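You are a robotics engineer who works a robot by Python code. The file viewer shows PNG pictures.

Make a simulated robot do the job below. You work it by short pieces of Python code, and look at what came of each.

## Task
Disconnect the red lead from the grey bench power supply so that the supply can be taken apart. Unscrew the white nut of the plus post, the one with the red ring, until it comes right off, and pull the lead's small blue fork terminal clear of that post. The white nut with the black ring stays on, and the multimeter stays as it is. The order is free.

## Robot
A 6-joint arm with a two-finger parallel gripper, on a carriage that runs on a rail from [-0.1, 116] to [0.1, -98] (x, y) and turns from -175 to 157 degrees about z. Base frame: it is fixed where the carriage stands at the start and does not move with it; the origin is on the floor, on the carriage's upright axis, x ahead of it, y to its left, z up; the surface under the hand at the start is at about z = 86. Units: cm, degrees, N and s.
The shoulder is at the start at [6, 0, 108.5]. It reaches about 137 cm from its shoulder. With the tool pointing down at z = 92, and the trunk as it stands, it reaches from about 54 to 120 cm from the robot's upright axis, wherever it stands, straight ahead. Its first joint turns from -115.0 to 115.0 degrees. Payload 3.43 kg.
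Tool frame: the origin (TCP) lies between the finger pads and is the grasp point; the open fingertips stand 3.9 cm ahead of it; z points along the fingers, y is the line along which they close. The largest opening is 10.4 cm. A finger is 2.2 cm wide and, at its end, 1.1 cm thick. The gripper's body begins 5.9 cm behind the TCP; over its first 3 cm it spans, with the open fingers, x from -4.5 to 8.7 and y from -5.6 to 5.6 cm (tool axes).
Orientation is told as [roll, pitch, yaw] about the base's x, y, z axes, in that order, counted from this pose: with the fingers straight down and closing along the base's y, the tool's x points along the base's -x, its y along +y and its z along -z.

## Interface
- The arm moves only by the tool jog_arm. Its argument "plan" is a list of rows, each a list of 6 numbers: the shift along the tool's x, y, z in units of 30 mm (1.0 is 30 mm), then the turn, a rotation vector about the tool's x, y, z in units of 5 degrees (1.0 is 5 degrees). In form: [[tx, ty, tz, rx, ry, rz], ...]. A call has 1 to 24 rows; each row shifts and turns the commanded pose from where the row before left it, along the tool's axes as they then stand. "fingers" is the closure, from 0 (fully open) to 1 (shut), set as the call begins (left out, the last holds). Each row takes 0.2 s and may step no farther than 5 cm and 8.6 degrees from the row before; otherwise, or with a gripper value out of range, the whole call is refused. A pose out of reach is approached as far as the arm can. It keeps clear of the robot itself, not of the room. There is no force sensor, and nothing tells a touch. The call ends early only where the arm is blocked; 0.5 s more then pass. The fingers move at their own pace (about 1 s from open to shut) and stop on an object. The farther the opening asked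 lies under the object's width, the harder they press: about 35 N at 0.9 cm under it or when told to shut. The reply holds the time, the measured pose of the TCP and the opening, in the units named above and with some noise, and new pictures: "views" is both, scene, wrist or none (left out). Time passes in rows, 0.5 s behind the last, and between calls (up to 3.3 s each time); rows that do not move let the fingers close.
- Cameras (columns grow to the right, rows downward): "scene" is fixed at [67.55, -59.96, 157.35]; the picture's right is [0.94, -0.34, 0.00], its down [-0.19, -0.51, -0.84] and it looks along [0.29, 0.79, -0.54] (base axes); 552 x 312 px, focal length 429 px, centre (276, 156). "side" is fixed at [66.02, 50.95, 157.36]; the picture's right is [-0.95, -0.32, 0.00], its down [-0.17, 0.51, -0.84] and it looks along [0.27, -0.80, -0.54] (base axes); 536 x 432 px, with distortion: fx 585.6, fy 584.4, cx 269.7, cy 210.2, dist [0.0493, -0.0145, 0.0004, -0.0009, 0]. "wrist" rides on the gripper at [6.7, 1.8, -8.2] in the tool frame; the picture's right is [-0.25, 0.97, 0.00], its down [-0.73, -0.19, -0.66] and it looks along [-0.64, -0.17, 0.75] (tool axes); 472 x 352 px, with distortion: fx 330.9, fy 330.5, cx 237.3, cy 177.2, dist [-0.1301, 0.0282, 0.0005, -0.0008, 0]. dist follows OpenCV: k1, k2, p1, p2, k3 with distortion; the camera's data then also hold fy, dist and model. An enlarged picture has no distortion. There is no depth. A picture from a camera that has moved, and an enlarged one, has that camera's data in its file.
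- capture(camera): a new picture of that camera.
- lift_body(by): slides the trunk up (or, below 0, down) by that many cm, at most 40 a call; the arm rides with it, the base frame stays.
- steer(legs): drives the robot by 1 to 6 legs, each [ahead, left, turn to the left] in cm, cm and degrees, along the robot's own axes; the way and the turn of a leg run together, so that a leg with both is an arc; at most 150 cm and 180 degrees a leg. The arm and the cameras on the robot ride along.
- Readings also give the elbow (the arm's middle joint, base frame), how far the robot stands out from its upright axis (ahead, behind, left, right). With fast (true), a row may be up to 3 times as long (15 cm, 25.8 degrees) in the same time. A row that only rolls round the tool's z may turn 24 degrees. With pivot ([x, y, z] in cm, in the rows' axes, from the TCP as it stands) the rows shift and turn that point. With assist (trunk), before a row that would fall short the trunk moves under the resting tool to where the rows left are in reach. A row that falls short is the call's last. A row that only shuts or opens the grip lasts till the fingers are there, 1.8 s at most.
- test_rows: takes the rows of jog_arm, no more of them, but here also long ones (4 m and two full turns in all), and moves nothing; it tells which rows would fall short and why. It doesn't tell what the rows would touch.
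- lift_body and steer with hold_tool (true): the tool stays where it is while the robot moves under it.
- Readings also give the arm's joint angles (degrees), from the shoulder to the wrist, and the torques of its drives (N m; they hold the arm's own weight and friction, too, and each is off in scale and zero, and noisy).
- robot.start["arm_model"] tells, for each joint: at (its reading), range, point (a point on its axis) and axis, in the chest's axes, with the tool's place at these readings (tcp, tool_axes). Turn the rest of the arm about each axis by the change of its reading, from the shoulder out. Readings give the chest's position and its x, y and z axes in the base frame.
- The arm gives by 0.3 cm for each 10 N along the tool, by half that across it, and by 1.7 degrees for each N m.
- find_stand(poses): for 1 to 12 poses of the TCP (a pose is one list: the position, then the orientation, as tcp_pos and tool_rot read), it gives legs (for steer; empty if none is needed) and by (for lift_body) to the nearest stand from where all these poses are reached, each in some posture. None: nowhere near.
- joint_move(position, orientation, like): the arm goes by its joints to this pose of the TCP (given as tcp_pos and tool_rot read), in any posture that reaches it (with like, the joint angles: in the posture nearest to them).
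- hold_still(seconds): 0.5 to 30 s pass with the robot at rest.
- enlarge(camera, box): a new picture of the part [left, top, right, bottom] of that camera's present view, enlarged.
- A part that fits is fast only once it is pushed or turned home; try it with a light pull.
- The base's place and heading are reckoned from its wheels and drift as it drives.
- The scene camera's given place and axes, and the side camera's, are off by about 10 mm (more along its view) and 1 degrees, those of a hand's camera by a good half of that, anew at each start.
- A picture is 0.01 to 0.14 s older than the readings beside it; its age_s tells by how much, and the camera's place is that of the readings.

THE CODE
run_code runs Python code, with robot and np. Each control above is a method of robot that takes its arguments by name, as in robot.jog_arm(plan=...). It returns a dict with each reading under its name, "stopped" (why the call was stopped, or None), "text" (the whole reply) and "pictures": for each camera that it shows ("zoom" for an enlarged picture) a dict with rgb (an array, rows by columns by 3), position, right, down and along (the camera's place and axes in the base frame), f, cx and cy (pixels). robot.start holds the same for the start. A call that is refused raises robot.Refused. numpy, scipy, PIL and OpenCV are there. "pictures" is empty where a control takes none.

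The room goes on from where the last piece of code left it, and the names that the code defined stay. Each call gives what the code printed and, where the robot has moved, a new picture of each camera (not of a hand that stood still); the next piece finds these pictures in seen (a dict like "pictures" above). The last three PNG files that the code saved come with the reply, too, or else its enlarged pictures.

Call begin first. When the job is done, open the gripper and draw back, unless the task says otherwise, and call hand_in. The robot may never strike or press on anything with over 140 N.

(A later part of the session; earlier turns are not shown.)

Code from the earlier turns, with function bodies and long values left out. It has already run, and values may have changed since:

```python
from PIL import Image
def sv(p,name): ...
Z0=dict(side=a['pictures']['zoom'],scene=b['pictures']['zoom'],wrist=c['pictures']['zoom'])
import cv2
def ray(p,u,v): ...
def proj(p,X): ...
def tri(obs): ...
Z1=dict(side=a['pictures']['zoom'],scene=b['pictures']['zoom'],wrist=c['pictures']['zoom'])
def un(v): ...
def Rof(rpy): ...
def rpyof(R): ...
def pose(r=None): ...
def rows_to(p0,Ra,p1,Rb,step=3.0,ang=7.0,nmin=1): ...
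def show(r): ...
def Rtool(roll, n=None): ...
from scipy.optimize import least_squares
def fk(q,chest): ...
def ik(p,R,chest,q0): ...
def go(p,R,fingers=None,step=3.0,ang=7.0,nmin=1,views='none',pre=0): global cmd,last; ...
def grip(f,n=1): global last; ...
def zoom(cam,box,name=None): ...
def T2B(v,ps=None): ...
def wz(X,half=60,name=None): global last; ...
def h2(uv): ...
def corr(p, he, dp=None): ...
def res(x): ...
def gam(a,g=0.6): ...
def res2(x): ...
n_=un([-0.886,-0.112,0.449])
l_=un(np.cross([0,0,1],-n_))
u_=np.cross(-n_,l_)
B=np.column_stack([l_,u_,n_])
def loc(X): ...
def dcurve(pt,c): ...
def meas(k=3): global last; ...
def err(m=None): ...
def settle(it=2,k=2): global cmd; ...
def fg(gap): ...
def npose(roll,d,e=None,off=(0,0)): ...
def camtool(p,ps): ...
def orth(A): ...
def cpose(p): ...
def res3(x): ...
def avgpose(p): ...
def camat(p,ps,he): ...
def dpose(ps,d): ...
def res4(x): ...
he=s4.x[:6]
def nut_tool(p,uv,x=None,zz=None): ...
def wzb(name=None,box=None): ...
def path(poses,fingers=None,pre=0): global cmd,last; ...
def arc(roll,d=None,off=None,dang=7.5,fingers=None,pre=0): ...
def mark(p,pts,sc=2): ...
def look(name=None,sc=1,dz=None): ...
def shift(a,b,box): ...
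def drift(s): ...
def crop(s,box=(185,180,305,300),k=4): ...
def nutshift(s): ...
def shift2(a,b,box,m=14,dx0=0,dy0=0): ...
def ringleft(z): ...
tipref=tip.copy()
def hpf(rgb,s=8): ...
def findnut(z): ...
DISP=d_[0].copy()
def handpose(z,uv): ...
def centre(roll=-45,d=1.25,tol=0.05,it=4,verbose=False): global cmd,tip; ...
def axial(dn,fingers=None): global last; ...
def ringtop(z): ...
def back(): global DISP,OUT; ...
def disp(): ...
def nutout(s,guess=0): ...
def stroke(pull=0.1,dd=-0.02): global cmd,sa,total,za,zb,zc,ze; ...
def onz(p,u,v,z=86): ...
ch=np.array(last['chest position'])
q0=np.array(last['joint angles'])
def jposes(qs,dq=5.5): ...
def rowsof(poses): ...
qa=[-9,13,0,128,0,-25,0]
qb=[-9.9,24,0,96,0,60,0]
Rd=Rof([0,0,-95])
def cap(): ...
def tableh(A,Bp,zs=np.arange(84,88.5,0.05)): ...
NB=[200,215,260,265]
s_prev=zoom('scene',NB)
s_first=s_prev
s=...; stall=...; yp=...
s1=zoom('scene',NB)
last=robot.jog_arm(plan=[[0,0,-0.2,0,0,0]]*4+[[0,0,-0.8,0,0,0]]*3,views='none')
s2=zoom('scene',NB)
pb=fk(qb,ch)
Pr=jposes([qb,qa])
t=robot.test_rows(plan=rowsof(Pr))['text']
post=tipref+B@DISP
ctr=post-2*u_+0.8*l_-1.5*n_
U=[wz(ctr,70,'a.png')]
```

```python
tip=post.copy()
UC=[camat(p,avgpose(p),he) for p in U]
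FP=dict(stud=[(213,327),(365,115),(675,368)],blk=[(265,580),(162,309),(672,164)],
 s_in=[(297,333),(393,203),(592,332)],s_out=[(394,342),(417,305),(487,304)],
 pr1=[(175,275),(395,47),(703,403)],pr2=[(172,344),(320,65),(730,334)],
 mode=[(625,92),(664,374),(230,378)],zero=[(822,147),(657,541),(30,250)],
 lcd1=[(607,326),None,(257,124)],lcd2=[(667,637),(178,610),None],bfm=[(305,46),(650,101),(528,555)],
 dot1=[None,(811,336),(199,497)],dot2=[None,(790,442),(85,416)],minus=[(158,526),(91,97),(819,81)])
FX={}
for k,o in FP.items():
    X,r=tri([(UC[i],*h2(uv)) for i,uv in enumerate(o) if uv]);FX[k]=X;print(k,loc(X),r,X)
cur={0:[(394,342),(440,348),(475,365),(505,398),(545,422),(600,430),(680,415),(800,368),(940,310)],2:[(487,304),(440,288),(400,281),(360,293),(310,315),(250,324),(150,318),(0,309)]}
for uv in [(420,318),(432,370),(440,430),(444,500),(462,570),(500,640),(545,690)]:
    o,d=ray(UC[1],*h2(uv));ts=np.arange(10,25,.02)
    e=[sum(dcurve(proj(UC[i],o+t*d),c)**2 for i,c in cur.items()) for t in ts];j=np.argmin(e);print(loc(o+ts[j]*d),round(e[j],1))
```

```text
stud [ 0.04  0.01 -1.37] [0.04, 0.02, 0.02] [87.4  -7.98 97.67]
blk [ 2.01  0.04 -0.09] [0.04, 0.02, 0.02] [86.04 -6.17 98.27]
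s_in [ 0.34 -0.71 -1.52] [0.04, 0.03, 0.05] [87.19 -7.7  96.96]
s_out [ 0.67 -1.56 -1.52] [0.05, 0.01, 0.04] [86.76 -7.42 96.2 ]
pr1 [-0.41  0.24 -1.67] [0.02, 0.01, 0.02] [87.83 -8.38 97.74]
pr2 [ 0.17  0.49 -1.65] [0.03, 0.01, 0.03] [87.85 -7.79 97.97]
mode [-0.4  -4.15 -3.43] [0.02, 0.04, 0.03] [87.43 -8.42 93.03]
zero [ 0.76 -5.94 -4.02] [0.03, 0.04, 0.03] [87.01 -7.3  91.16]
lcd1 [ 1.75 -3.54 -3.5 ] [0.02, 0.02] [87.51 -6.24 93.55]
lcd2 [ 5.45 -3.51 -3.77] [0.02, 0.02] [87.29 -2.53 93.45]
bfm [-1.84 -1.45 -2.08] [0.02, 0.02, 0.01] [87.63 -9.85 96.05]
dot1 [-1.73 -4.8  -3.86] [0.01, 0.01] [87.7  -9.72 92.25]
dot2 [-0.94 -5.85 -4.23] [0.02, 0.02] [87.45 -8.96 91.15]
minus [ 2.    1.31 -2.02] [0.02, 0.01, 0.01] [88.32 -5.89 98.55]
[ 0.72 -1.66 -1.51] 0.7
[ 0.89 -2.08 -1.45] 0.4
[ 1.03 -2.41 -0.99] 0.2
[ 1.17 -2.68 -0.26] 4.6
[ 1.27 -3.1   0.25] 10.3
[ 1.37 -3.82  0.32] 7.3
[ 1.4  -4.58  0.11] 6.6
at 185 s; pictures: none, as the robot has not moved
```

```python
fv=FX['s_out']-FX['stud'];fv=un(fv-n_*(fv@n_));gv=np.cross(n_,fv);gv*=np.sign(gv@l_)
rollf=np.degrees(np.arctan2(-fv@u_,fv@l_));print(rollf,B.T@fv)
Rf=Rtool(rollf);print(Rf[:,0]@fv,Rf[:,1]@gv)
S0=FX['stud']-n_*((FX['stud']-tip)@n_)
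def fpose(nt,fc=2.49,g=0): return S0+fc*fv+g*gv+(nt+2.06)*n_,Rf
go(post+9*n_-1.5*u_,Rtool(-60),ang=8,fingers=fg(1.1))
go(*fpose(5),ang=8);show(last)
cmd=list(avgpose(cap()))
go(*fpose(0.9),step=1);show(last)
FB=[170,50,290,170]
def fcheck(name='a.png'):
    z=wzb(box=FB);ps=avgpose(z);c=camat(z,ps,he)
    print('err',err(ps),'gap',last['finger_gap'])
    Image.fromarray(mark(z,[proj(c,FX[k]) for k in ('stud','s_in','s_out','blk','pr1','pr2')],2)).save(name)
    print({k:(proj(c,FX[k])*2+.5).round(0).tolist() for k in ('stud','s_in','s_out','blk','pr1','pr2')})
    s=zoom('side',[230,295,320,368]);c2=zoom('scene',[240,235,320,280])
    Image.fromarray(np.vstack([s['rgb'],c2['rgb'][:,:s['rgb'].shape[1]]])).save('b.png')
    return z,ps
zf,psf=fcheck()
```

```text
68.12671454416109 [ 0.37 -0.93  0.  ]
-1.0 -1.0
t 191.7 pos [78.95, -7.9, 99.54] rot [-36.6, 56.1, 145.4] gap 1.06 stop None 
  q [10.9, 43.7, 0.0, 137.4, -17.9, -64.4, -158.5] tq [-0.33, -50.88, 1.69, -3.03, 0.7, -1.12, 0.03]
t 193.1 pos [82.39, -7.54, 97.51] rot [-36.8, 55.9, 145.1] gap 1.06 stop None 
  q [9.9, 46.1, 0.0, 133.0, -17.2, -62.5, -157.7] tq [1.11, -54.26, 1.41, -4.71, 0.27, -1.27, -0.32]
err (array([ 0.15, -0.14,  0.01]), array([-0.01, -0.02, -0.23])) gap 1.06
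{'stud': [344.0, -42.0], 's_in': [383.0, 70.0], 's_out': [426.0, 200.0], 'blk': [74.0, 229.0], 'pr1': [379.0, -136.0], 'pr2': [279.0, -108.0]}
at 193 s; pictures: scene, wrist, side, a.png, b.png
```

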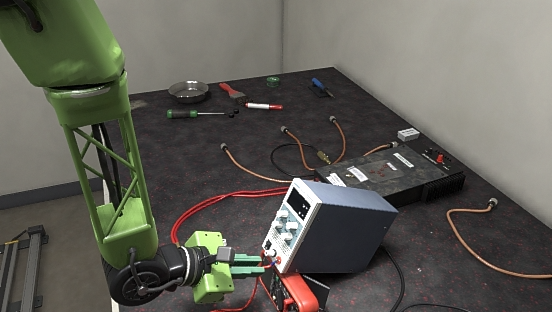

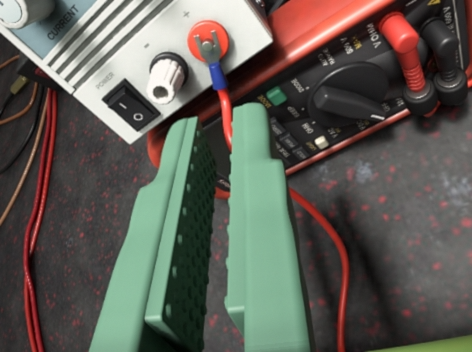

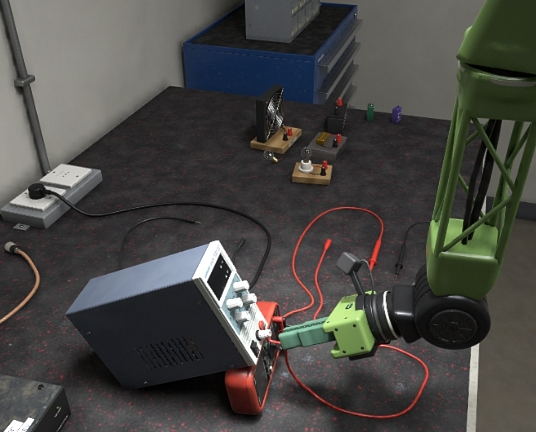

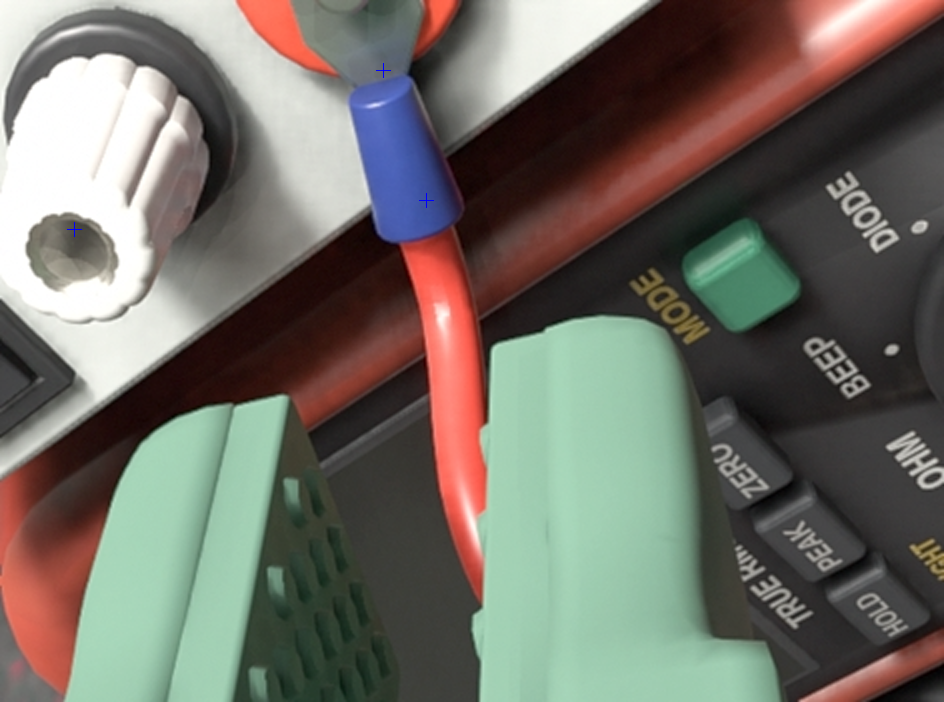

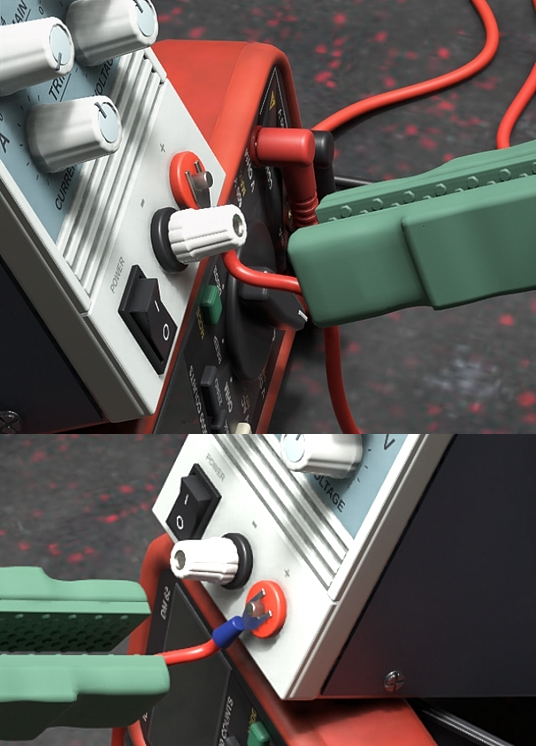

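```python
def fitpose(z,obs,sp=0.06):
    ps=avgpose(z)
    def f(d):
        c=camat(z,(ps[0]+d,ps[1]),he)
        return np.r_[d/sp,np.concatenate([(proj(c,FX[k])-h2(uv))/2 for k,uv in obs.items()])]
    s=least_squares(f,np.zeros(3));p=ps[0]+s.x
    print('fix',B.T@s.x,'res',s.fun[3:].round(1),'fc,g,nt',round((p-S0)@fv,2),round((p-S0)@gv,2),round((p-S0)@n_-2.06,2))
    return p,ps[1]
cmd=list(fitpose(zf,dict(blk=(70,252),s_in=(381,93),s_out=(420,222))))
go(*fpose(-0.6),step=0.4);show(last)
FB=[160,45,290,142]
zf,psf=fcheck()
```

```text
fix [-0.09  0.08 -0.06] res [ 0.2 -0.1 -0.6 -0.3  0.6 -0.5] fc,g,nt 2.57 0.02 0.85
t 194.2 pos [83.66, -7.62, 96.93] rot [-36.8, 55.9, 145.1] gap 1.06 stop None 
  q [9.7, 46.8, 0.0, 131.5, -17.1, -61.7, -157.4] tq [1.23, -54.65, 2.2, -4.23, 0.56, -1.23, -0.21]
err (array([-0.11, -0.01,  0.12]), array([-0.02, -0.06, -0.21])) gap 1.06
{'stud': [304.0, 146.0], 's_in': [358.0, 286.0], 's_out': [417.0, 448.0], 'blk': [-54.0, 508.0], 'pr1': [350.0, 22.0], 'pr2': [219.0, 58.0]}
at 194 s; pictures: scene, wrist, side, a.png, b.png
```

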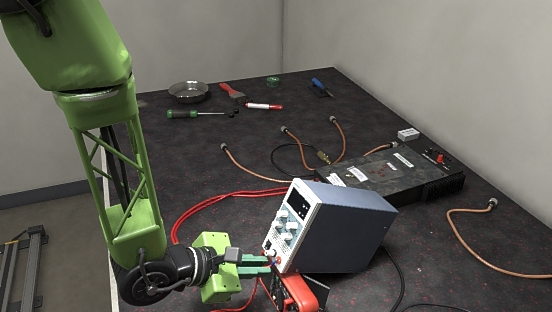

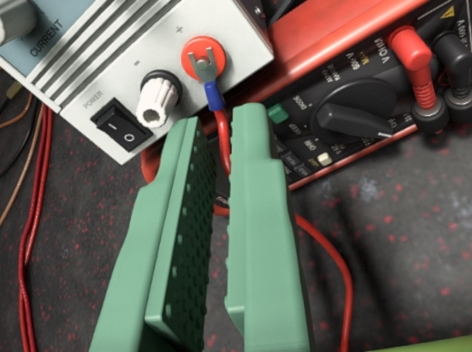

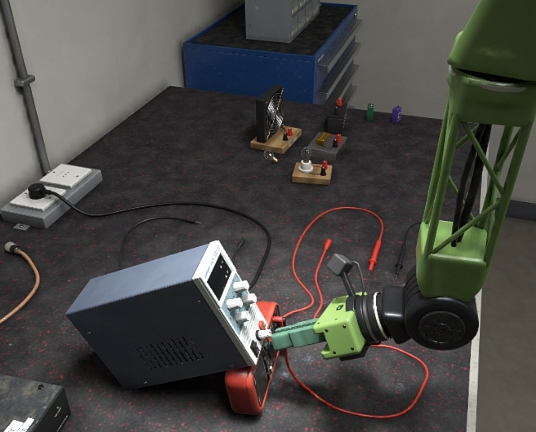

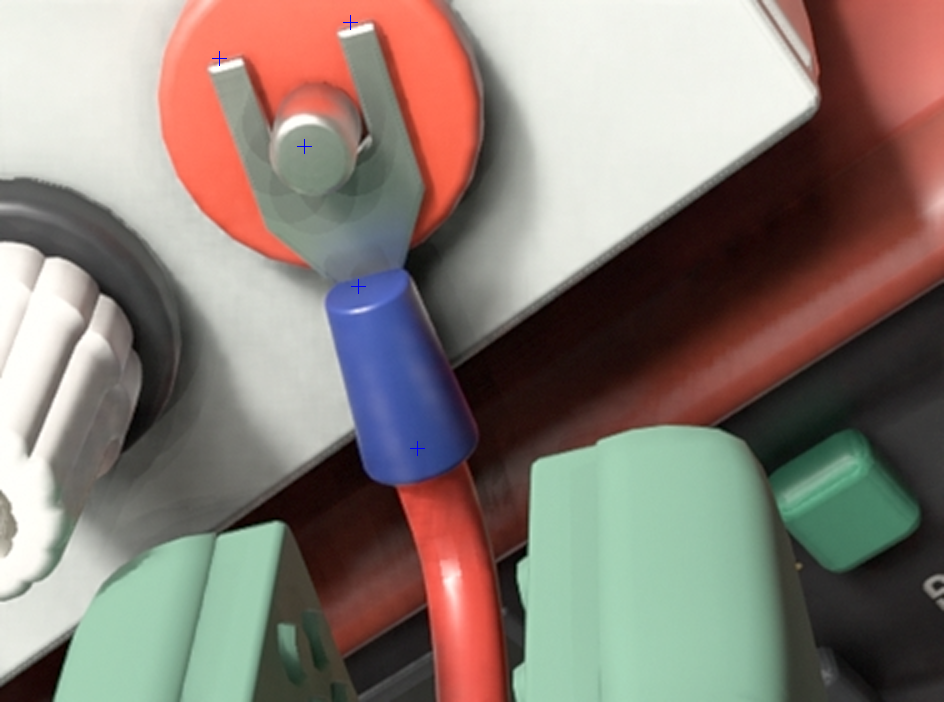

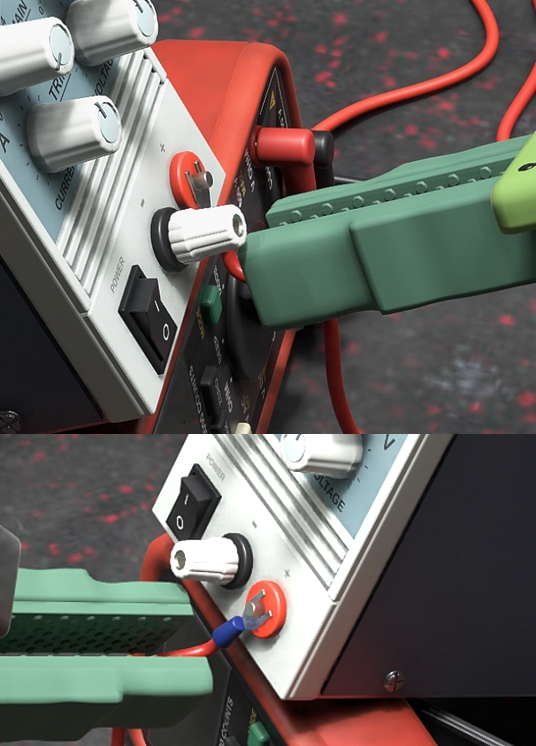

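```python
cmd=list(fitpose(zf,dict(stud=(313,155),s_in=(367,293),s_out=(421,455),pr1=(357,28),pr2=(227,65))))
go(*fpose(-1.8,fc=2.45),step=0.3);show(last)
FB=[140,62,280,167]
zf,psf=fcheck();print(disp()[0])
```

```text
fix [ 0.01  0.04 -0.01] res [-0.4 -0.4 -0.4 -0.2  0.7 -0.1  0.1  0.4 -0.1  0.1] fc,g,nt 2.43 -0.08 -0.49
t 195.5 pos [84.79, -7.35, 96.37] rot [-35.9, 56.1, 145.9] gap 1.06 stop None 
  q [9.2, 47.3, 0.0, 130.1, -16.6, -60.6, -157.6] tq [-0.39, -55.44, 1.83, -4.08, 0.49, -1.33, -0.17]
err (array([-0.01,  0.01,  0.07]), array([ 0.21, -0.18,  0.21])) gap 1.06
{'stud': [414.0, 128.0], 's_in': [468.0, 264.0], 's_out': [527.0, 423.0], 'blk': [45.0, 501.0], 'pr1': [462.0, 2.0], 'pr2': [327.0, 37.0]}
[ 0.03 -0.12  0.18]
at 196 s; pictures: scene, wrist, side, a.png, b.png
```

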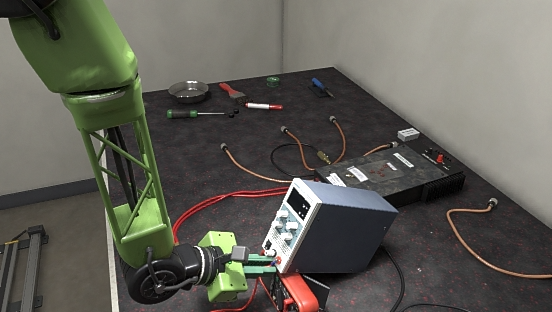

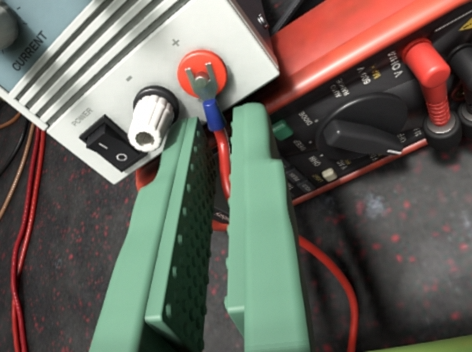

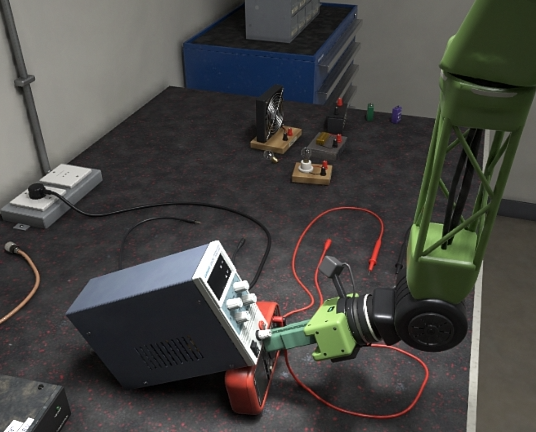

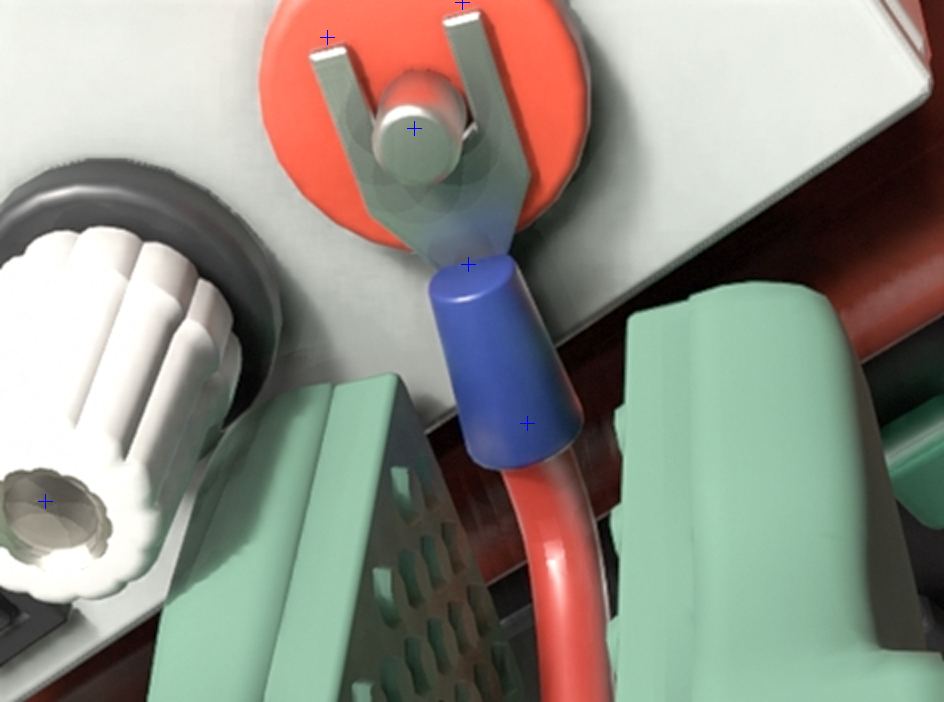

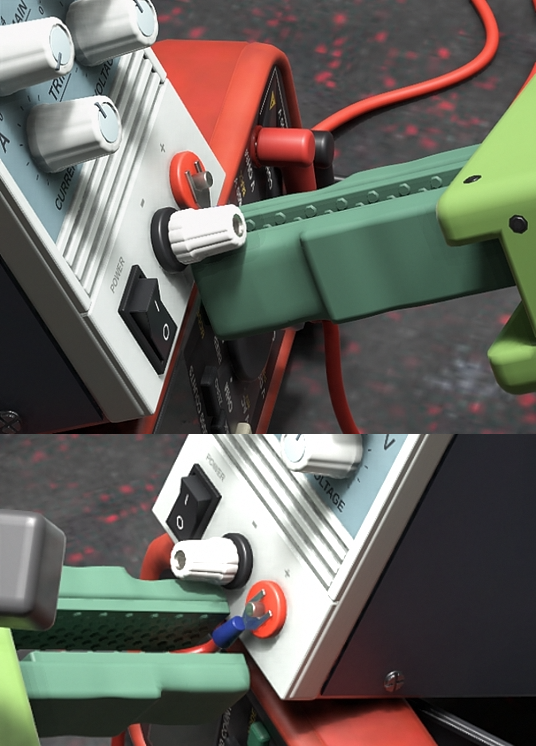

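```python
fitpose(zf,dict(stud=(416,141),s_in=(472,280),s_out=(525,439),pr1=(463,17),pr2=(329,54),blk=(52,513)))
grip(fg(0.1),3);show(last)
zf,psf=fcheck();print(disp()[0])
```

```text
fix [-0.04  0.06 -0.01] res [ 0.1  0.6 -0.5 -0.6  0.8 -0.8  0.2  0.2  0.2 -0.3 -0.8  0.5] fc,g,nt 2.37 -0.02 -1.73
t 196.7 pos [84.78, -7.35, 96.39] rot [-35.9, 56.1, 145.8] gap 0.53 stop None 
  q [9.2, 47.3, 0.0, 130.1, -16.6, -60.6, -157.6] tq [-0.55, -53.92, 1.51, -5.88, 0.56, -1.36, -0.17]
err (array([-0.01,  0.02,  0.1 ]), array([ 0.2 , -0.22,  0.19])) gap 0.53
{'stud': [416.0, 129.0], 's_in': [470.0, 264.0], 's_out': [528.0, 423.0], 'blk': [48.0, 500.0], 'pr1': [464.0, 3.0], 'pr2': [329.0, 38.0]}
[ 0.03 -0.11  0.18]
at 197 s; pictures: scene, wrist, side, a.png, b.png
```

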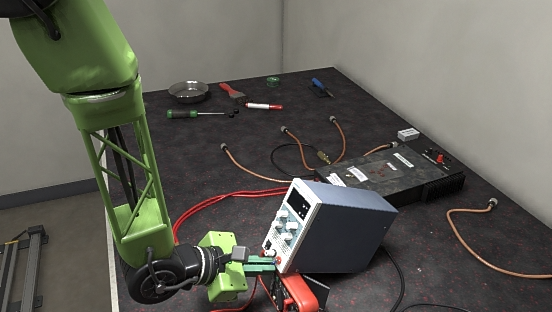

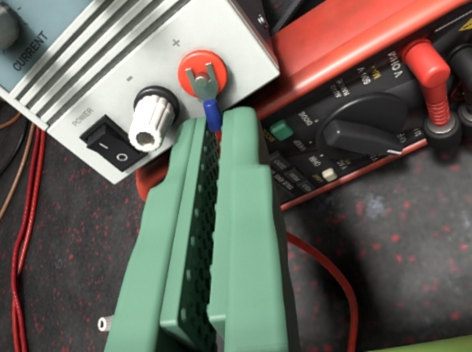

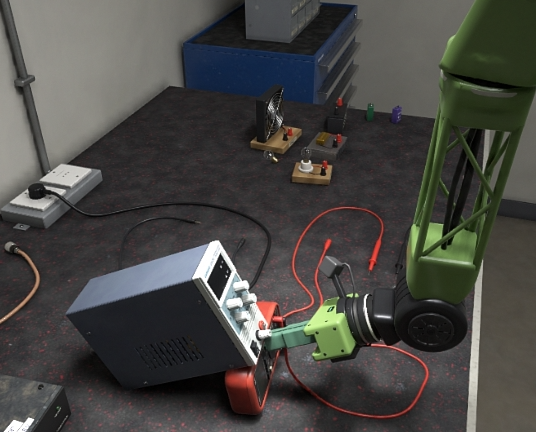

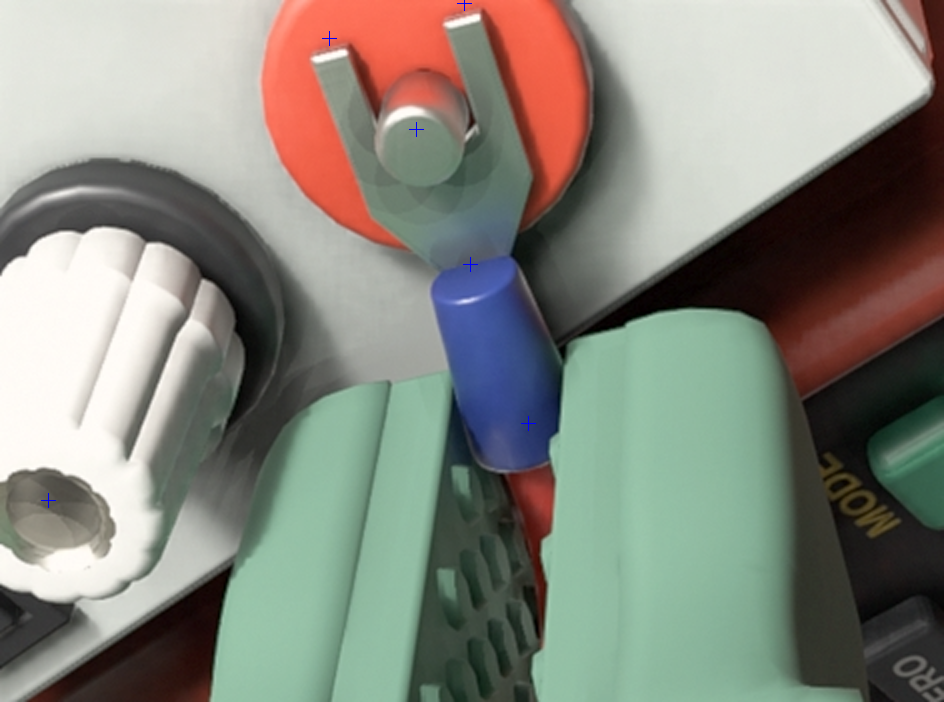

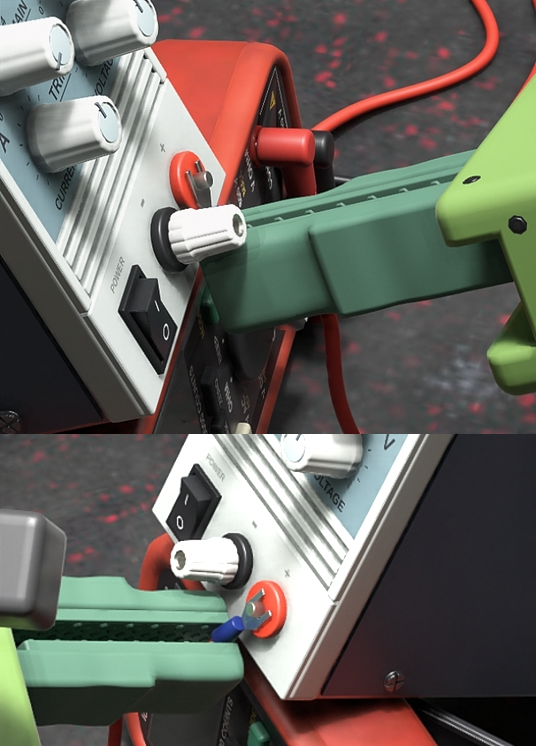

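```python
last=robot.jog_arm(plan=[[-0.1/3,0,0,0,0,0]]*4,views='none');show(last)
FB=[140,42,280,147]
zf,psf=fcheck();print(disp()[0])
```

```text
t 197.8 pos [84.53, -7.22, 96.02] rot [-35.9, 56.1, 145.8] gap 0.53 stop None 
  q [9.1, 47.7, 0.0, 130.3, -16.3, -61.2, -157.8] tq [-0.37, -54.69, 0.18, -5.96, 0.53, -1.11, -0.18]
err (array([ 0.19, -0.4 ,  0.1 ]), array([ 0.21, -0.21,  0.18])) gap 0.53
{'stud': [390.0, 166.0], 's_in': [446.0, 310.0], 's_out': [507.0, 476.0], 'blk': [15.0, 543.0], 'pr1': [438.0, 37.0], 'pr2': [301.0, 74.0]}
[ 0.03 -0.12  0.18]
at 198 s; pictures: scene, wrist, side, a.png, b.png
```

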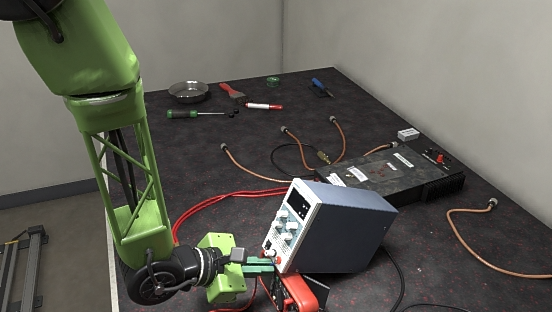

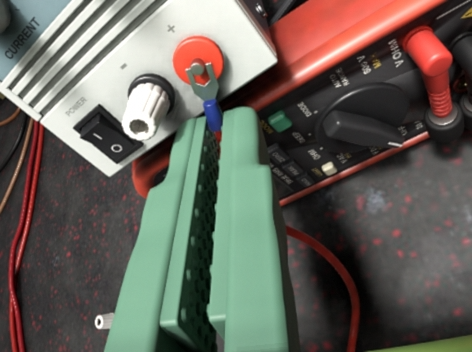

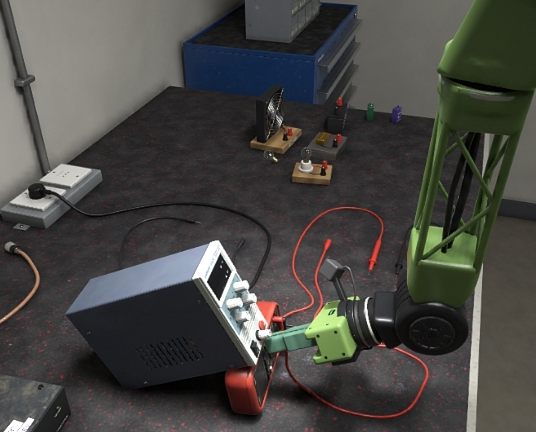

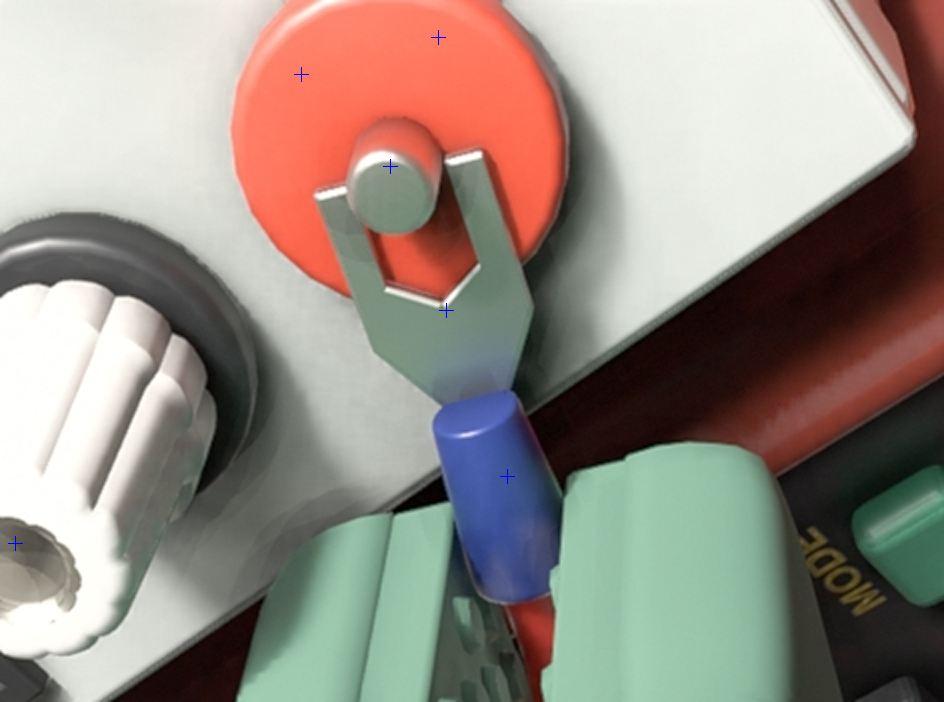

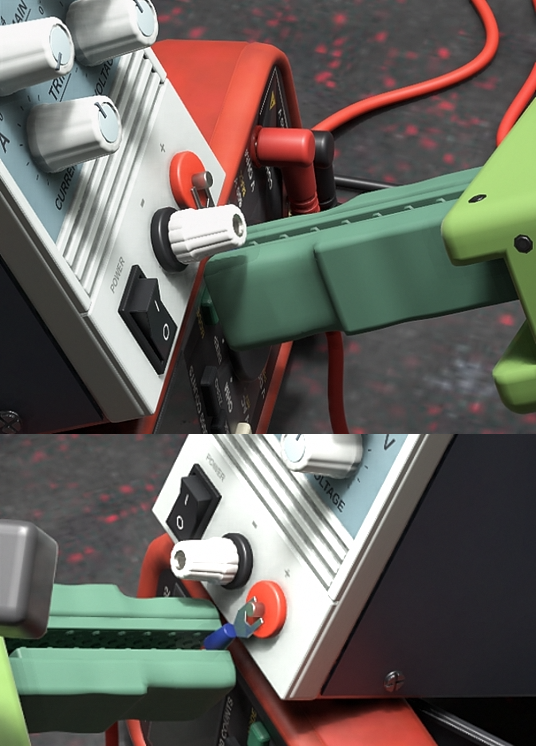

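```python
last=robot.jog_arm(plan=[[-0.15/3,0,0,0,0,0]]*4+[[-0.15/3,0,-0.25/3,0,0,0]]*3+[[0,0,-0.6/3,0,0,0]]*4,views='none');show(last)
zf=wzb('a.png',[120,10,320,160]);print(disp()[0])
zoom('side',[220,270,440,432],'b.png');zoom('scene',[160,210,340,312],'c.png');
```

```text
t 200.5 pos [81.37, -7.22, 96.63] rot [-35.9, 56.1, 145.9] gap 0.53 stop None 
  q [9.6, 46.8, 0.0, 134.4, -16.4, -64.3, -158.8] tq [-0.44, -52.68, 1.97, -3.91, 0.38, -1.17, -0.23]
[ 0.03 -0.12  0.18]
at 200 s; pictures: scene, wrist, side, a.png, b.png, c.png
```

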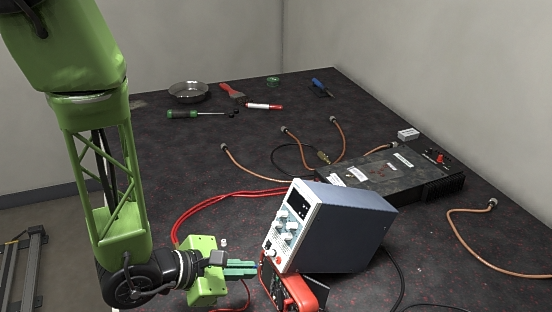

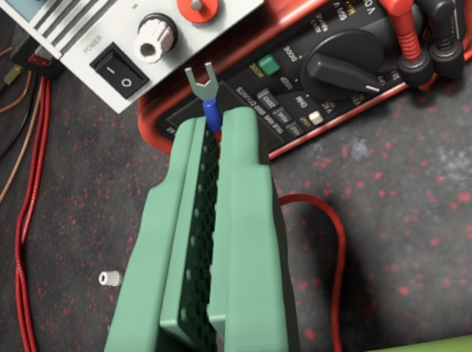

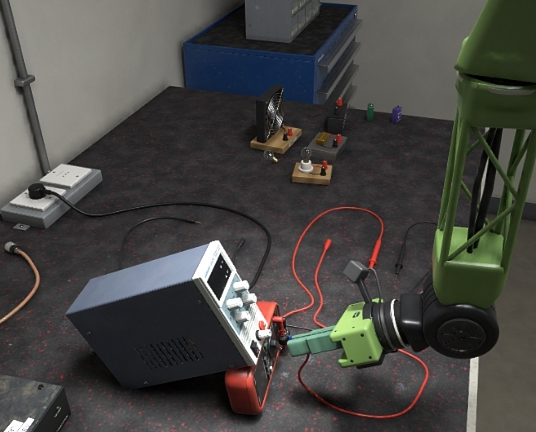

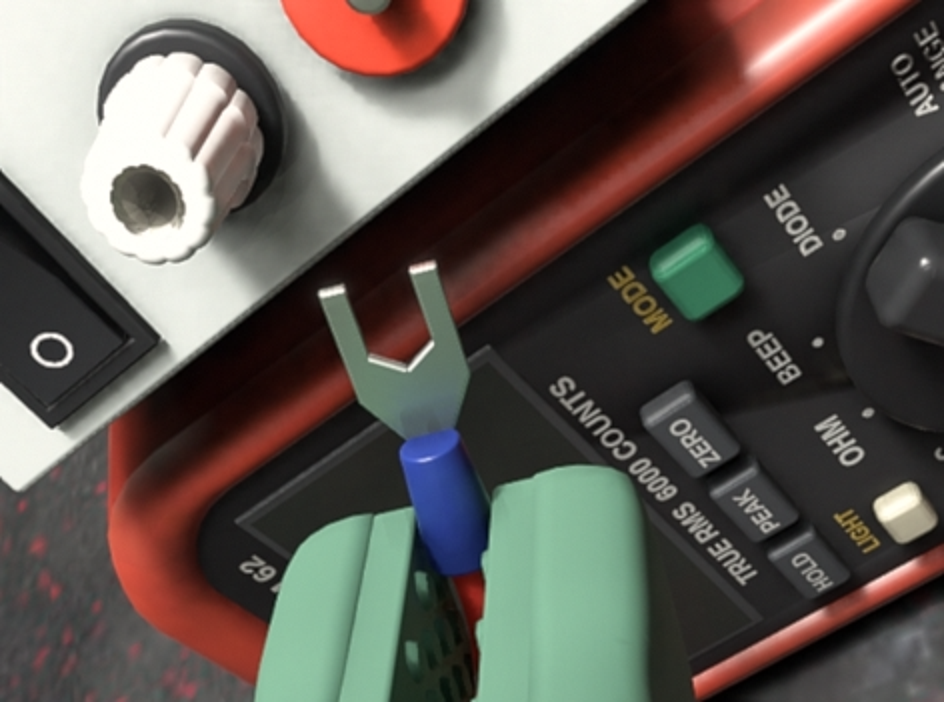

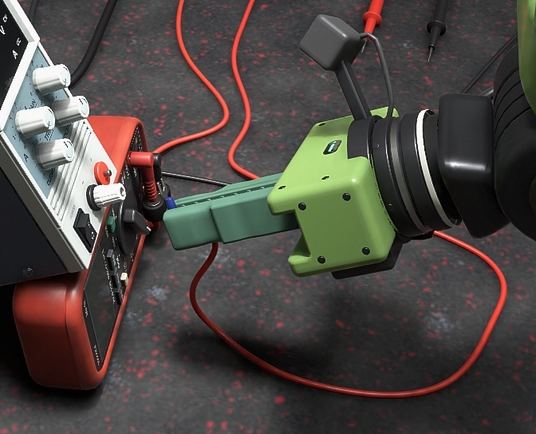

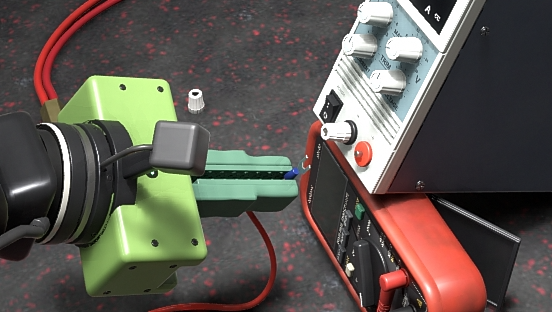

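```python
def ndir(pitch,yaw): return -np.array([np.cos(np.radians(pitch))*np.cos(np.radians(yaw)),np.cos(np.radians(pitch))*np.sin(np.radians(yaw)),-np.sin(np.radians(pitch))])
cmd=list(pose());ch=np.array(last['chest position'])
WP=[(np.array([78.5,-4,96.]),Rtool(68,ndir(35,0))),(np.array([78.5,-0.5,93.]),Rtool(70,ndir(55,0))),(np.array([78.5,1,89.3]),Rtool(70,ndir(60,0.8)))]
q=last['joint angles']
for p,R in WP:
    q,c=ik(p,R,ch,q);print(q.round(0),c<1e-6)
print(robot.test_rows(plan=rowsof(WP))['text'])
go(*WP[0],step=0.8,ang=3);go(*WP[1],step=0.8,ang=3);show(last)
zoom('side',[220,270,440,432],'b.png');zoom('scene',[160,210,340,312],'c.png');
```

```text
[   4.   45.    0.  137.   -4.  -57. -158.] True
[   1.   43.    0.  131.   -1.  -29. -160.] True
[  -1.   46.    0.  129.   -0.  -25. -160.] True
every row is in reach
t 204.0 pos [78.55, -0.57, 92.82] rot [-13.6, 32.9, 155.9] gap 0.53 stop None 
  q [0.6, 43.1, 0.0, 130.7, -0.7, -29.1, -159.9] tq [-1.58, -51.22, 2.5, -6.83, 0.37, -0.61, -0.24]
at 204 s; pictures: scene, wrist, side, b.png, c.png
```

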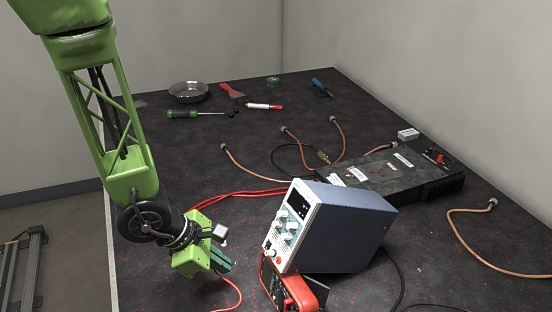

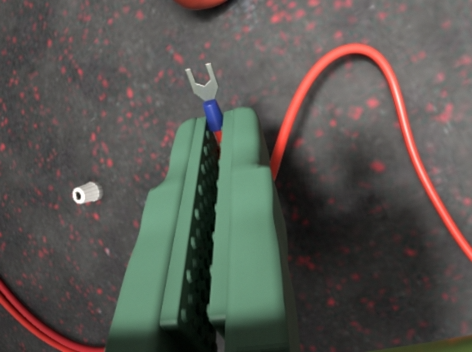

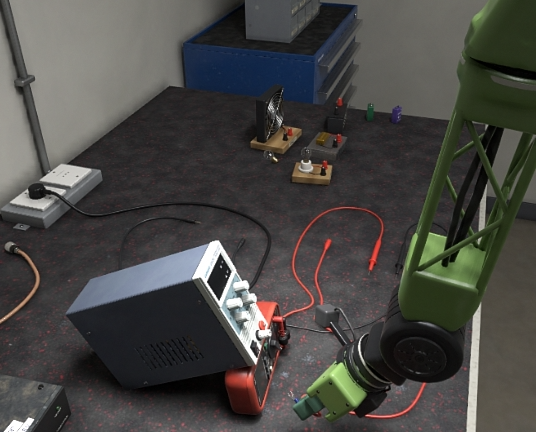

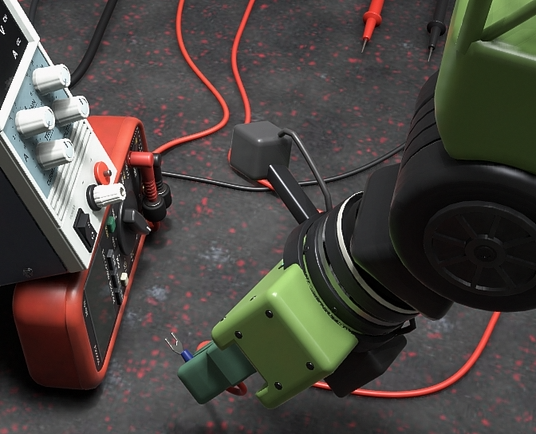

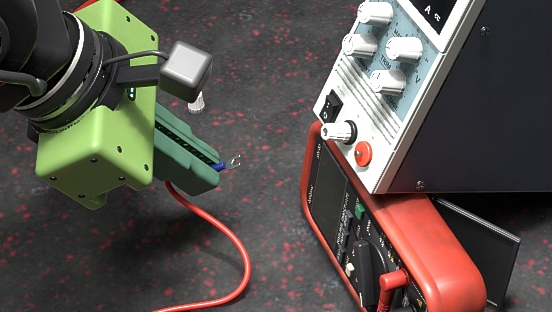

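```python
go(*WP[2],step=0.6,ang=2);show(last)
a=zoom('scene',[180,230,300,312])
grip(fg(1.5),3)
b=zoom('scene',[180,230,300,312]);show(last)
Image.fromarray(np.vstack([a['rgb'],b['rgb']])).save('c.png');zoom('side',[240,340,360,432],'b.png');
```

```text
t 205.8 pos [78.39, 0.99, 89.15] rot [-11.3, 28.1, 158.4] gap 0.53 stop None 
  q [-0.7, 46.0, 0.0, 128.8, -0.5, -24.9, -159.8] tq [-1.15, -53.75, 1.98, -5.96, 0.56, -0.3, -0.27]
t 206.7 pos [78.39, 1.01, 89.15] rot [-11.3, 28.1, 158.4] gap 1.48 stop None 
  q [-0.7, 46.0, 0.0, 128.7, -0.5, -24.8, -159.8] tq [0.21, -54.28, 1.11, -5.04, 0.57, -0.67, -0.14]
at 207 s; pictures: scene, wrist, side, c.png, b.png
```

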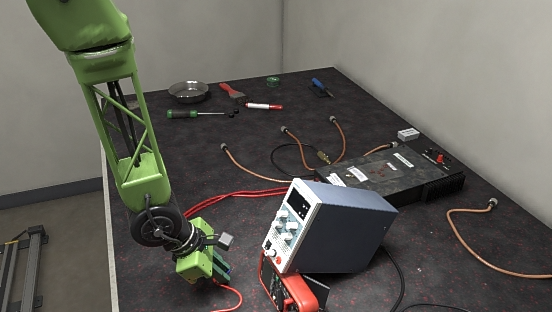

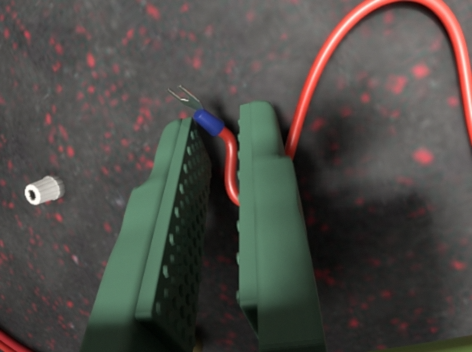

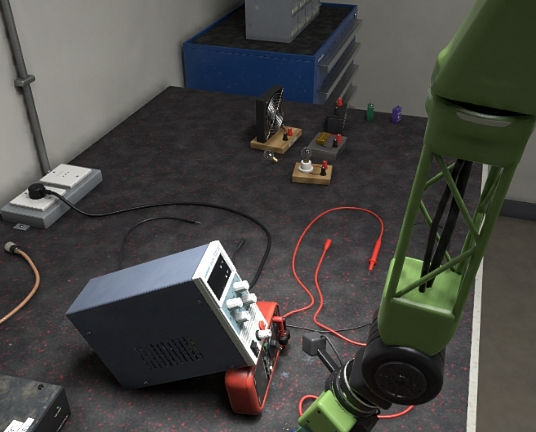

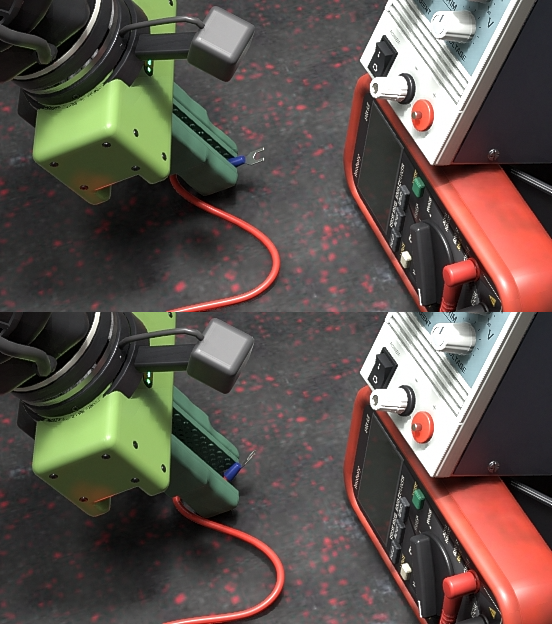

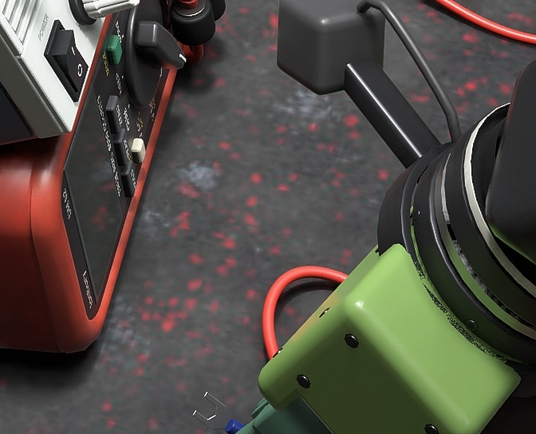

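```python
ims=[]
for gp in (2.6,3.8,5.0):
    axial(0.4);grip(fg(gp),2);ims.append(np.hstack([zoom('scene',[180,230,300,312])['rgb'],cv2.resize(cap()['rgb'],(418,312))]))
show(last);Image.fromarray(np.vstack(ims)).save('c.png')
```

```text
t 211.0 pos [77.88, 1.1, 90.28] rot [-11.3, 28.0, 158.4] gap 5.0 stop None 
  q [-0.7, 44.9, 0.0, 129.4, -0.5, -24.5, -159.8] tq [-0.93, -53.65, 1.68, -5.35, 0.47, -0.6, -0.03]
at 211 s; pictures: scene, wrist, side, c.png
```

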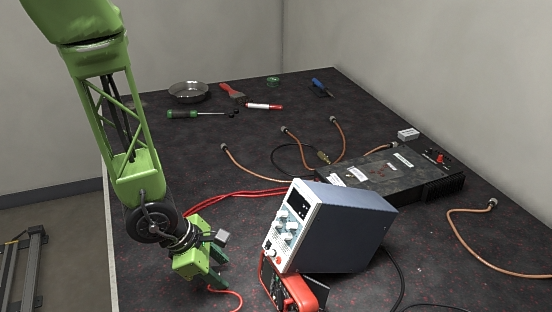

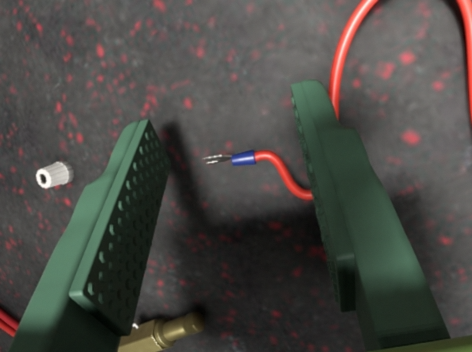

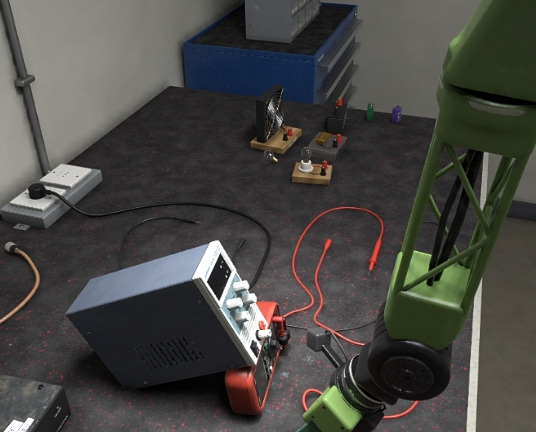

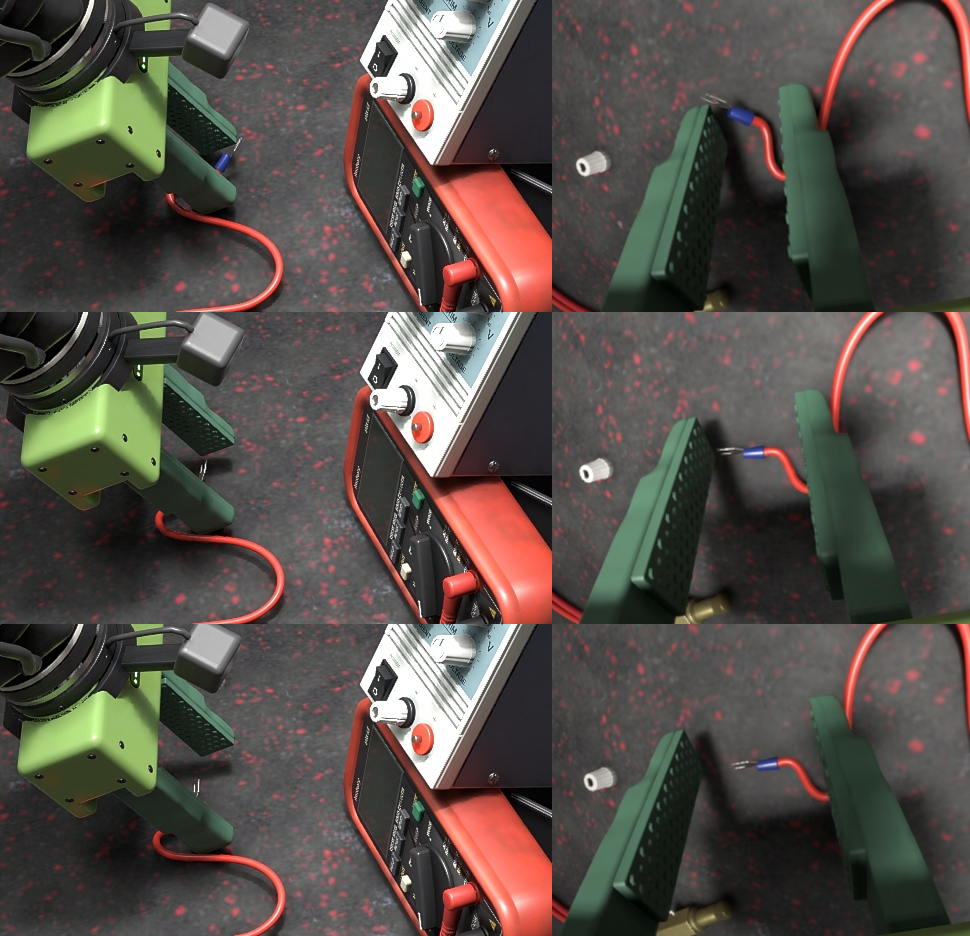

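```python
cmd=list(pose());Rn=cmd[1]
go(cmd[0]+np.array([-0.5,0,4]),Rn,step=0.7)
go([75,1,108],Rn,step=2.5)
go([75,14,116],Rtool(70,ndir(52,11)),step=3,fingers=0.0);show(last)
last=robot.hold_still(seconds=3);print(disp()[0])
a=zoom('side',[50,220,320,432]);
Image.fromarray(np.hstack([Z1['side']['rgb'],a['rgb']])).save('a.png')
b=zoom('side',[220,280,310,370]);c=zoom('scene',[240,215,320,295])
Image.fromarray(np.vstack([np.hstack([Z0['side']['rgb'],b['rgb']]),np.hstack([Z0['scene']['rgb'][:,:536],c['rgb'][:,:536]])])).save('b.png')
zoom('scene',[160,210,340,312],'c.png');
```

```text
t 216.1 pos [74.95, 13.88, 115.91] rot [-15.1, 35.6, 165.7] gap 10.38 stop None 
  q [-11.6, 22.2, 0.0, 128.4, 4.0, -8.9, -163.2] tq [-1.88, -39.5, 1.4, -10.26, 0.65, -0.86, -0.41]
[ 0.03 -0.12  0.18]
at 219 s; pictures: scene, wrist, side, a.png, b.png, c.png
```

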